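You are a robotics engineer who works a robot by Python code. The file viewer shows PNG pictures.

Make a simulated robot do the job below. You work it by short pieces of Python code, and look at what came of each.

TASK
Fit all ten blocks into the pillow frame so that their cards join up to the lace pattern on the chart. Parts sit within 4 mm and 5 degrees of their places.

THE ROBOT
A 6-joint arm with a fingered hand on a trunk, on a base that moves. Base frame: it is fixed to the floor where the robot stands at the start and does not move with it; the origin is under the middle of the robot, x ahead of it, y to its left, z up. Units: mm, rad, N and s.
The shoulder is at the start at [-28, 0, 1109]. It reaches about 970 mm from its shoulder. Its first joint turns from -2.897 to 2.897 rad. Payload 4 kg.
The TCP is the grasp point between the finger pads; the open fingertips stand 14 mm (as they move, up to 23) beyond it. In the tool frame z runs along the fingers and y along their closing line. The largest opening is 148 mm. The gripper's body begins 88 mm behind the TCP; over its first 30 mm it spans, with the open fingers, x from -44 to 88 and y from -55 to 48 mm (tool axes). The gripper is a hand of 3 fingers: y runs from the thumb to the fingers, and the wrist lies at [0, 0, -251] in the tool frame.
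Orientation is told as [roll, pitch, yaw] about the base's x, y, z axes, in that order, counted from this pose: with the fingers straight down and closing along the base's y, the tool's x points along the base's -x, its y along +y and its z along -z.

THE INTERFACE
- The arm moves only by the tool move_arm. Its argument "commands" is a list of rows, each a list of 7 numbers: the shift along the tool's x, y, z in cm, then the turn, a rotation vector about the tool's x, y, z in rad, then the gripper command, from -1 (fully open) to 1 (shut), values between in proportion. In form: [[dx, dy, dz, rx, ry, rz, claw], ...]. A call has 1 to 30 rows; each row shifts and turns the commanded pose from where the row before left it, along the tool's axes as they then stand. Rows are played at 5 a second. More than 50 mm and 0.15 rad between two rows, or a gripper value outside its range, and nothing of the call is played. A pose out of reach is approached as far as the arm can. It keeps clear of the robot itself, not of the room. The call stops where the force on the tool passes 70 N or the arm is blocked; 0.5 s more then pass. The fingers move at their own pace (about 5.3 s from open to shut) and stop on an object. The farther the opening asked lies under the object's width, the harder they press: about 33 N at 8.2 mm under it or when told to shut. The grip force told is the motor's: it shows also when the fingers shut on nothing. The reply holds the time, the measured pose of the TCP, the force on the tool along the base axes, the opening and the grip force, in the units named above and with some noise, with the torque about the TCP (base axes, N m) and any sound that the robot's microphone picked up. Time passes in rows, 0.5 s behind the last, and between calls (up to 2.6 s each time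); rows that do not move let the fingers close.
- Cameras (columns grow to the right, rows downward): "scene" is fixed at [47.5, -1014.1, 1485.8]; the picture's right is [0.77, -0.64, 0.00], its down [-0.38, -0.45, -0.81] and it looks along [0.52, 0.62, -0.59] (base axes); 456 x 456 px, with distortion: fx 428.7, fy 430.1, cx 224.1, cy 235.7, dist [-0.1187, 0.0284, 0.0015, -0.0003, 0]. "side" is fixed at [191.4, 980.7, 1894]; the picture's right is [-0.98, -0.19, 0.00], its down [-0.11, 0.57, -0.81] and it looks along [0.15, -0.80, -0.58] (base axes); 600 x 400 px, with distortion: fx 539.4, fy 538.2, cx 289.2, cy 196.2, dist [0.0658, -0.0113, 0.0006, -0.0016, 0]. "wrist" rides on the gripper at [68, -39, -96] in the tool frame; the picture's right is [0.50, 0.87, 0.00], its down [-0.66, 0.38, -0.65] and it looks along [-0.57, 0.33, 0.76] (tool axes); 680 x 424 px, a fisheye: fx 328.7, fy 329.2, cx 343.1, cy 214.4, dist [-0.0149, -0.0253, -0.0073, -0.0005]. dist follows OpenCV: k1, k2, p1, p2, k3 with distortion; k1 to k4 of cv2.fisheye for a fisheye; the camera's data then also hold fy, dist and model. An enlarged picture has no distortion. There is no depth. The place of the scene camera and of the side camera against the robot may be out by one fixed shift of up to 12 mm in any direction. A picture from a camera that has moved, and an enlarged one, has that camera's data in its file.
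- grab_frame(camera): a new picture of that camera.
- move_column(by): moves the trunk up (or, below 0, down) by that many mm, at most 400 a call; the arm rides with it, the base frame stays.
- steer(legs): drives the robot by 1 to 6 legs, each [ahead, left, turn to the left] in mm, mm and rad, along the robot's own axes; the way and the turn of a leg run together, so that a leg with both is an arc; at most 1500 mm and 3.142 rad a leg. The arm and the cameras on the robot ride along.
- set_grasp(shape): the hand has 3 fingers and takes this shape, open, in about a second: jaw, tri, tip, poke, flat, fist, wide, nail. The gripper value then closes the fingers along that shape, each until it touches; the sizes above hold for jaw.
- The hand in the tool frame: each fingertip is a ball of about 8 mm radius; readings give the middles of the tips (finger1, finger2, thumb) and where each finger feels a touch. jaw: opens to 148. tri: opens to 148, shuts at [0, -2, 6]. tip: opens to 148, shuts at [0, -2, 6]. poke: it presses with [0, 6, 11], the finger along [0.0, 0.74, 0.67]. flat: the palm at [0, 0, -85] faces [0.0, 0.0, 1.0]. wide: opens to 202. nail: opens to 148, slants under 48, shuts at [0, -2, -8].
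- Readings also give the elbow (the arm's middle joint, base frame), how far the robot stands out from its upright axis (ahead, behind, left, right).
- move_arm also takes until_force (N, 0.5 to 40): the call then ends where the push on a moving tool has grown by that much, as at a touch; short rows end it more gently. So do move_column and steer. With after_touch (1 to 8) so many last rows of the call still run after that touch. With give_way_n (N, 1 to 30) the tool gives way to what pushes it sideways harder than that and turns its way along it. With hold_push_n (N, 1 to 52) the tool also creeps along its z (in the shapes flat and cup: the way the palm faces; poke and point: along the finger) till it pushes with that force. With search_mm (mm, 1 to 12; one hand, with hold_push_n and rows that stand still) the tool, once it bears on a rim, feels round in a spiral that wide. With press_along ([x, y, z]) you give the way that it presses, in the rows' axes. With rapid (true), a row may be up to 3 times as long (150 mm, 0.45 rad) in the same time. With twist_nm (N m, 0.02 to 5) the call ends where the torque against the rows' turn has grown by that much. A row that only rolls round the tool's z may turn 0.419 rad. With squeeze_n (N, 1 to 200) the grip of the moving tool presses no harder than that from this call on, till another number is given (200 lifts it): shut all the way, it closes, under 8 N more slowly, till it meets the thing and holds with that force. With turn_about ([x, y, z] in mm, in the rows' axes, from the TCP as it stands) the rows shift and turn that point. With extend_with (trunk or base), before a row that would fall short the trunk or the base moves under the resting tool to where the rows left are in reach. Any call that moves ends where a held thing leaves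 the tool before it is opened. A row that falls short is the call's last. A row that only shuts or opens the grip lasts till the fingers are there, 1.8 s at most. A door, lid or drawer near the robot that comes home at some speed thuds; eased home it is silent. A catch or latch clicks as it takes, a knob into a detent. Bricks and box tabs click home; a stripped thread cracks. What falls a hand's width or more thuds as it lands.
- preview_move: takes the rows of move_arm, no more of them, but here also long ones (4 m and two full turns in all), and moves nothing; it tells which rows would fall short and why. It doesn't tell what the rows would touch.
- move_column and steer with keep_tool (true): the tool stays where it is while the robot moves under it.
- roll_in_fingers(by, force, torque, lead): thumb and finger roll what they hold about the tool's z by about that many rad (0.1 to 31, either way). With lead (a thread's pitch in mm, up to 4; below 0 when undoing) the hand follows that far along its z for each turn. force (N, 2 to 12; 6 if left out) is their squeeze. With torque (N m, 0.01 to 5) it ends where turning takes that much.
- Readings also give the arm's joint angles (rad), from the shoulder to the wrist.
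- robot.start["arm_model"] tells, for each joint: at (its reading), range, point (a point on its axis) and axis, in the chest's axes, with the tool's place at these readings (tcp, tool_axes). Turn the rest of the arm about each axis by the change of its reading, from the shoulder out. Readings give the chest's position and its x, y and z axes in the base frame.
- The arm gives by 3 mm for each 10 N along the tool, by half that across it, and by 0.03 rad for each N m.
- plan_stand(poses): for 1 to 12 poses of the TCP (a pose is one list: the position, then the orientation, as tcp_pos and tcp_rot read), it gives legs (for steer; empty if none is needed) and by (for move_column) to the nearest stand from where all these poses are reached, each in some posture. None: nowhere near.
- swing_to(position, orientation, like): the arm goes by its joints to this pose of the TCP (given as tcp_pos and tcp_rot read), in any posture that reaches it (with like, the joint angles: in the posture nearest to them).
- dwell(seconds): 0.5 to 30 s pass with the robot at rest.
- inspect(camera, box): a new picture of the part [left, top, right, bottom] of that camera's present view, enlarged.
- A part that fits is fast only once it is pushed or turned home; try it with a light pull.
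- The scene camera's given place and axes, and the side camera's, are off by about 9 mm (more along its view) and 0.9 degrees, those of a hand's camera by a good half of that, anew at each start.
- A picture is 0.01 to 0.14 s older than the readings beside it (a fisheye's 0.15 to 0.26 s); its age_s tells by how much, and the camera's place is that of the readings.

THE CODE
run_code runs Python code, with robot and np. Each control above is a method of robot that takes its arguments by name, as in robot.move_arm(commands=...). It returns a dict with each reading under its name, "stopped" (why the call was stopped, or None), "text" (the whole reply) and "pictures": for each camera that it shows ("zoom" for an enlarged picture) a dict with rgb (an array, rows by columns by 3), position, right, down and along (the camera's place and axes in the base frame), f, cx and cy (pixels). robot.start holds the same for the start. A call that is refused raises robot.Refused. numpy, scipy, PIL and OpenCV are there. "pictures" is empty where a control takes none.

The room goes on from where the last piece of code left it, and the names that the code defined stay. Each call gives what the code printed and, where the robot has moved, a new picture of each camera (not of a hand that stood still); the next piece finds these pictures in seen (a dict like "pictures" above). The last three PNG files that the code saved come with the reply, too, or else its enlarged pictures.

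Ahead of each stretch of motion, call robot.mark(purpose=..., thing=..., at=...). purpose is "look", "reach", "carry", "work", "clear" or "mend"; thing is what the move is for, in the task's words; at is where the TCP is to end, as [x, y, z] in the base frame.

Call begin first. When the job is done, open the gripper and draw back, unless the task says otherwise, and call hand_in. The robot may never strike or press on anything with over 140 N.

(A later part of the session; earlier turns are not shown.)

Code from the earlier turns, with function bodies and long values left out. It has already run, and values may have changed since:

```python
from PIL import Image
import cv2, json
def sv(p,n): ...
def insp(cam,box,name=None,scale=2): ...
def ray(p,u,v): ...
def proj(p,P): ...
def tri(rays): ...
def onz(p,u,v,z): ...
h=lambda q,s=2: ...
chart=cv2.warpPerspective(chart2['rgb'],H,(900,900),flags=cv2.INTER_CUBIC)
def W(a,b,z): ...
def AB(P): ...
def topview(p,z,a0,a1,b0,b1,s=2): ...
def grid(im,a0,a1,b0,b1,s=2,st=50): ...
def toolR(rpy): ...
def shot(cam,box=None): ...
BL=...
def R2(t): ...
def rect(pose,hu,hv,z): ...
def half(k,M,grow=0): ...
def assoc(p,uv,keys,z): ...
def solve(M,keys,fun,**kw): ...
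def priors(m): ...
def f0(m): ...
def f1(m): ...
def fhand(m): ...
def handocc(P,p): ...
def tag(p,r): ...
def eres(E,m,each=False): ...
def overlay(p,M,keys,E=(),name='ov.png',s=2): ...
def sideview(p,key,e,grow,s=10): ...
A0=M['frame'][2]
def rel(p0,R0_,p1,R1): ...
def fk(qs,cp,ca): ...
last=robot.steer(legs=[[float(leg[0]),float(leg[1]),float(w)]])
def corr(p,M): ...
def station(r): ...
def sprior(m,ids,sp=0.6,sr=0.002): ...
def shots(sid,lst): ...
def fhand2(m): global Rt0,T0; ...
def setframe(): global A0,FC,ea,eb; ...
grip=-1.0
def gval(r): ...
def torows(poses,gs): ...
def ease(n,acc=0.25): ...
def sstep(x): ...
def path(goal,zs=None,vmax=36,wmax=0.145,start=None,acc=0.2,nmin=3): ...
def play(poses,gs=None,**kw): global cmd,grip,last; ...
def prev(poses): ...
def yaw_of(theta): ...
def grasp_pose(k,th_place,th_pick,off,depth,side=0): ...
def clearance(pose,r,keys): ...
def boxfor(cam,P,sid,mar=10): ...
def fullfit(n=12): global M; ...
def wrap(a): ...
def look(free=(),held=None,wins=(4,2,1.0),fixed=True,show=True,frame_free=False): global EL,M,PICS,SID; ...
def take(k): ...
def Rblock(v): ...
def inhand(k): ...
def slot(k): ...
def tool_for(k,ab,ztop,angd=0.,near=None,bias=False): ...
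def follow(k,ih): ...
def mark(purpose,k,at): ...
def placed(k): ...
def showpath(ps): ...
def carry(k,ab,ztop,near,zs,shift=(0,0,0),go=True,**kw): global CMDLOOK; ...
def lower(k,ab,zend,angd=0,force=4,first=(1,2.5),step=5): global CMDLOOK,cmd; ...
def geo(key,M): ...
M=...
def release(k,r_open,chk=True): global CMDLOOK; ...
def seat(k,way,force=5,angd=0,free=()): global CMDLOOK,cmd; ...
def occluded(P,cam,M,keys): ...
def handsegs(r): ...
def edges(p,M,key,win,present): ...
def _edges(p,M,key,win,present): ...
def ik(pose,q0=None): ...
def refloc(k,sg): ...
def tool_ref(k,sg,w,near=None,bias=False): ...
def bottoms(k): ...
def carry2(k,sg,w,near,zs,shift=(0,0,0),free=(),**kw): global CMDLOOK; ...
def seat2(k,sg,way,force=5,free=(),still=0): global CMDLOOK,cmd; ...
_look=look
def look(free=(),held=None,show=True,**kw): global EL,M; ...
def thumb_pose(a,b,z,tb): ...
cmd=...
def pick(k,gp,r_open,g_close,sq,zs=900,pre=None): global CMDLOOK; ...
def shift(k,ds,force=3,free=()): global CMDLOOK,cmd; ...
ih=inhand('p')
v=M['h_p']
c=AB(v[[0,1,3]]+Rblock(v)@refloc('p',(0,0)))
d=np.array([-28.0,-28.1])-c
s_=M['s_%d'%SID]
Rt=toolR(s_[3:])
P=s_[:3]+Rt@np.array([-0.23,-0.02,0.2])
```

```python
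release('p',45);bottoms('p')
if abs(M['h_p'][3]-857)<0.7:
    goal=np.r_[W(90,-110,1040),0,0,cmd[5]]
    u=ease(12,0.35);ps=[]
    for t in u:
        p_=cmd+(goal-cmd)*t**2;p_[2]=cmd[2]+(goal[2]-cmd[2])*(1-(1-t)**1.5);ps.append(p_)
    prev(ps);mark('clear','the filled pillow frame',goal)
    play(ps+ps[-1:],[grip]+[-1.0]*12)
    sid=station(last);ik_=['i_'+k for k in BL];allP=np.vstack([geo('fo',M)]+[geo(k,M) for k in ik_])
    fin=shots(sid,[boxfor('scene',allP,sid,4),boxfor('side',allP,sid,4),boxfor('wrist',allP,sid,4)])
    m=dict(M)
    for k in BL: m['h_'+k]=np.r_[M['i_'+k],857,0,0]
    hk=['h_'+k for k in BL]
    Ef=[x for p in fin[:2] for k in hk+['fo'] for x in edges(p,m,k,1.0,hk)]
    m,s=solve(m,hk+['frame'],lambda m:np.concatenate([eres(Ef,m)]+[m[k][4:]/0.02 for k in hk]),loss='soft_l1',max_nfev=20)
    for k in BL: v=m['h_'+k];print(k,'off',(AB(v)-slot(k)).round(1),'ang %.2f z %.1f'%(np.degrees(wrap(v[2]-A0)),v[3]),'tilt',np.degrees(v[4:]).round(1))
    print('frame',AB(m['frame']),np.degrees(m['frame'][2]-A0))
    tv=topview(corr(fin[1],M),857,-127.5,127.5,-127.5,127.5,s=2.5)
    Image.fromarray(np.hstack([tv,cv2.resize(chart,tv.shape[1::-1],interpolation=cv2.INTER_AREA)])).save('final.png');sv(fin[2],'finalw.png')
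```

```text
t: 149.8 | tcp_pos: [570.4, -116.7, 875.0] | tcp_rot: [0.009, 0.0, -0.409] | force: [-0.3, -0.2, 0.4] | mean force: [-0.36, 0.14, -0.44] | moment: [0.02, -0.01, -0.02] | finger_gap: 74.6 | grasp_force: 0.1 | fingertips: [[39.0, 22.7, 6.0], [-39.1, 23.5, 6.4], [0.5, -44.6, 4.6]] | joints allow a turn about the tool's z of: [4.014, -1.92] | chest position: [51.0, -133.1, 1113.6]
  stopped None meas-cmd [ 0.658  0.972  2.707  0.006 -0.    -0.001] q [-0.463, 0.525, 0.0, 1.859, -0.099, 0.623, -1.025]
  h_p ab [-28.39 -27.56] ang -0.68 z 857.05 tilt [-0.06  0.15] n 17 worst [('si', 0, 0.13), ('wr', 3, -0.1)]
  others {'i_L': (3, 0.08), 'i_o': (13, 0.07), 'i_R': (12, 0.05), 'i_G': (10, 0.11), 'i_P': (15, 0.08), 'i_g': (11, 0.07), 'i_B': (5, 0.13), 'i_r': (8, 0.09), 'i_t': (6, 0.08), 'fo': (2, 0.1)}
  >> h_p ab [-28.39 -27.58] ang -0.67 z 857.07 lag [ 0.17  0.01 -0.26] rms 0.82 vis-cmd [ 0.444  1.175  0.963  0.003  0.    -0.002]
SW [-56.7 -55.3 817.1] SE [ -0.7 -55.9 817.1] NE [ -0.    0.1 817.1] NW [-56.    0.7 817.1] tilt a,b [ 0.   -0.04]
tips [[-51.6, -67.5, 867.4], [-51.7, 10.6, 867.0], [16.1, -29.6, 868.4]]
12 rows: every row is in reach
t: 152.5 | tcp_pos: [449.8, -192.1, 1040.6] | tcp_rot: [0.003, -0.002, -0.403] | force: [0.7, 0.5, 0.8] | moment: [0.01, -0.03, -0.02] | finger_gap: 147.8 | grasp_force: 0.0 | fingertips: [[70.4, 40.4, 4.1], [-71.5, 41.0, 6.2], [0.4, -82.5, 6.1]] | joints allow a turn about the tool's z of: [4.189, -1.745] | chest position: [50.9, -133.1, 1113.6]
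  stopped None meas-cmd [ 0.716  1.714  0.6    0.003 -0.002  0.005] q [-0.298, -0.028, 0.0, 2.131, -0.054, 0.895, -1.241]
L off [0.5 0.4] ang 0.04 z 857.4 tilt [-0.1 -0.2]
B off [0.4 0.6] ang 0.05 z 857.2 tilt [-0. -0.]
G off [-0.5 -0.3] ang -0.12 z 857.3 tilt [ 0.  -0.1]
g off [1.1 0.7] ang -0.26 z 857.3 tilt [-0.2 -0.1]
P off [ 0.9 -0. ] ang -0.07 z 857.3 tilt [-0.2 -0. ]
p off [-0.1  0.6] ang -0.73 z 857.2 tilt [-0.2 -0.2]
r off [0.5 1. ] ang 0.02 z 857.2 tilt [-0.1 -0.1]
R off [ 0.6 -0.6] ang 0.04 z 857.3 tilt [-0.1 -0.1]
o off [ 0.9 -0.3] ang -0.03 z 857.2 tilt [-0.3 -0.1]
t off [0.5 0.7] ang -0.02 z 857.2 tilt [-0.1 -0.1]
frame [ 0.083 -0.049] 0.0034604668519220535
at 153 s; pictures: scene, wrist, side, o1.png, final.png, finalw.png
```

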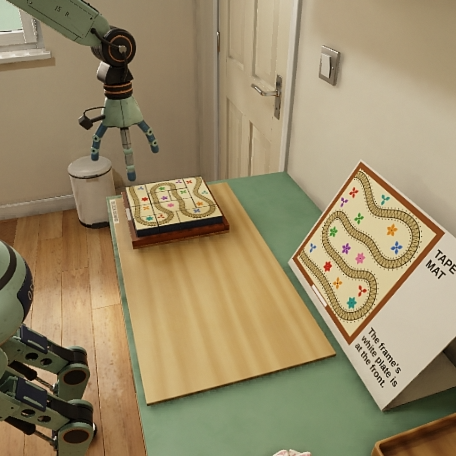

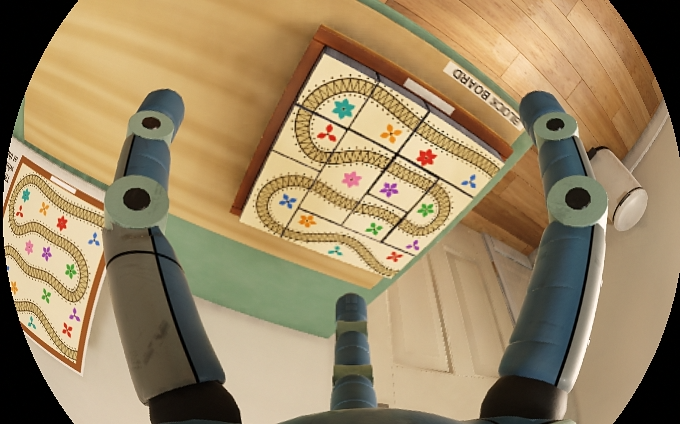

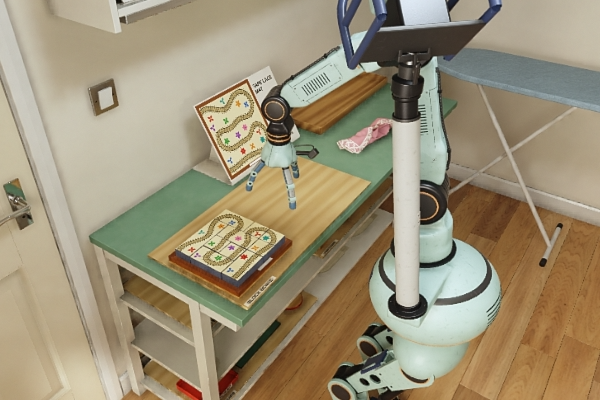

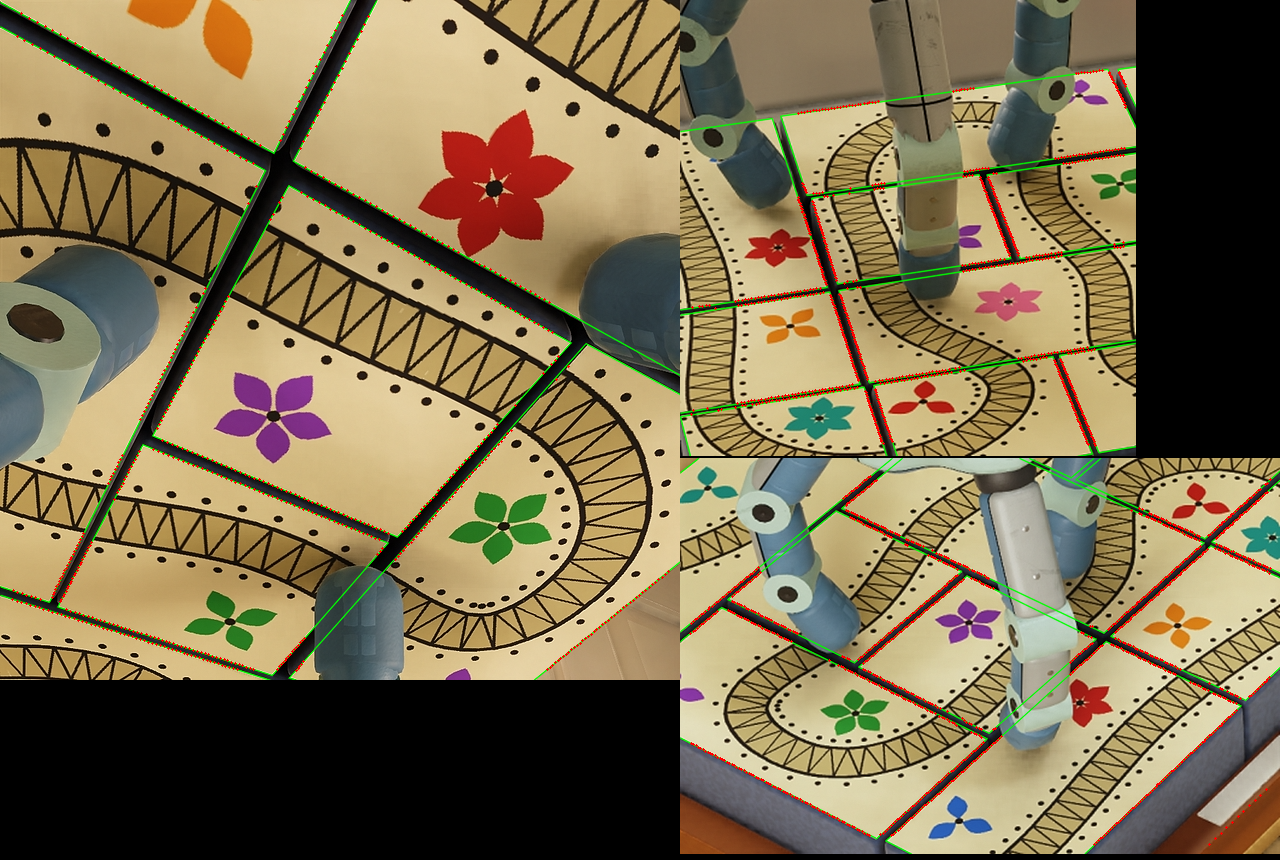

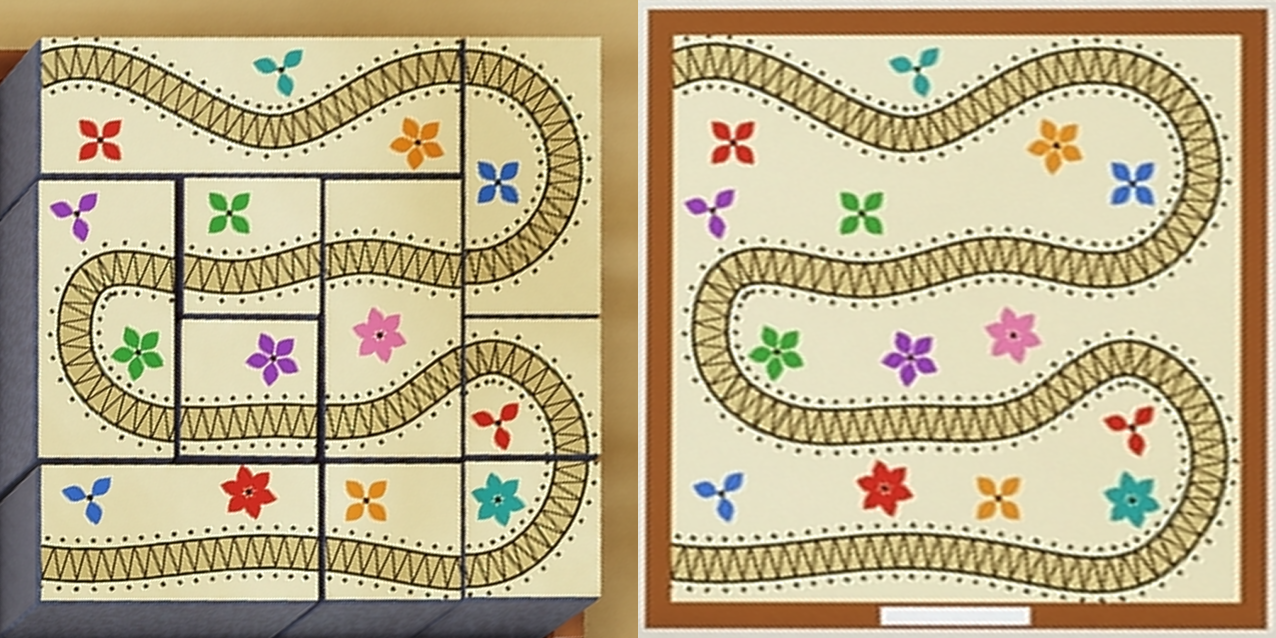

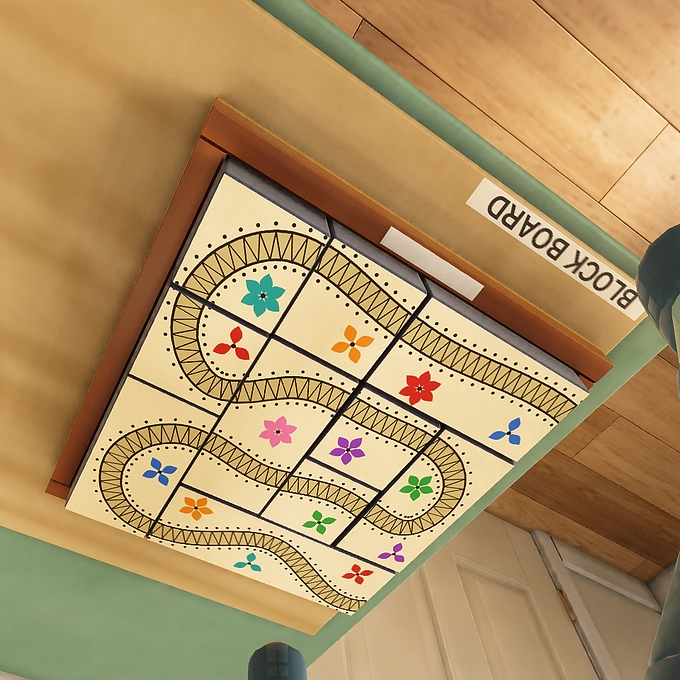

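Request:
hand_in()

```text
Handed in.
```

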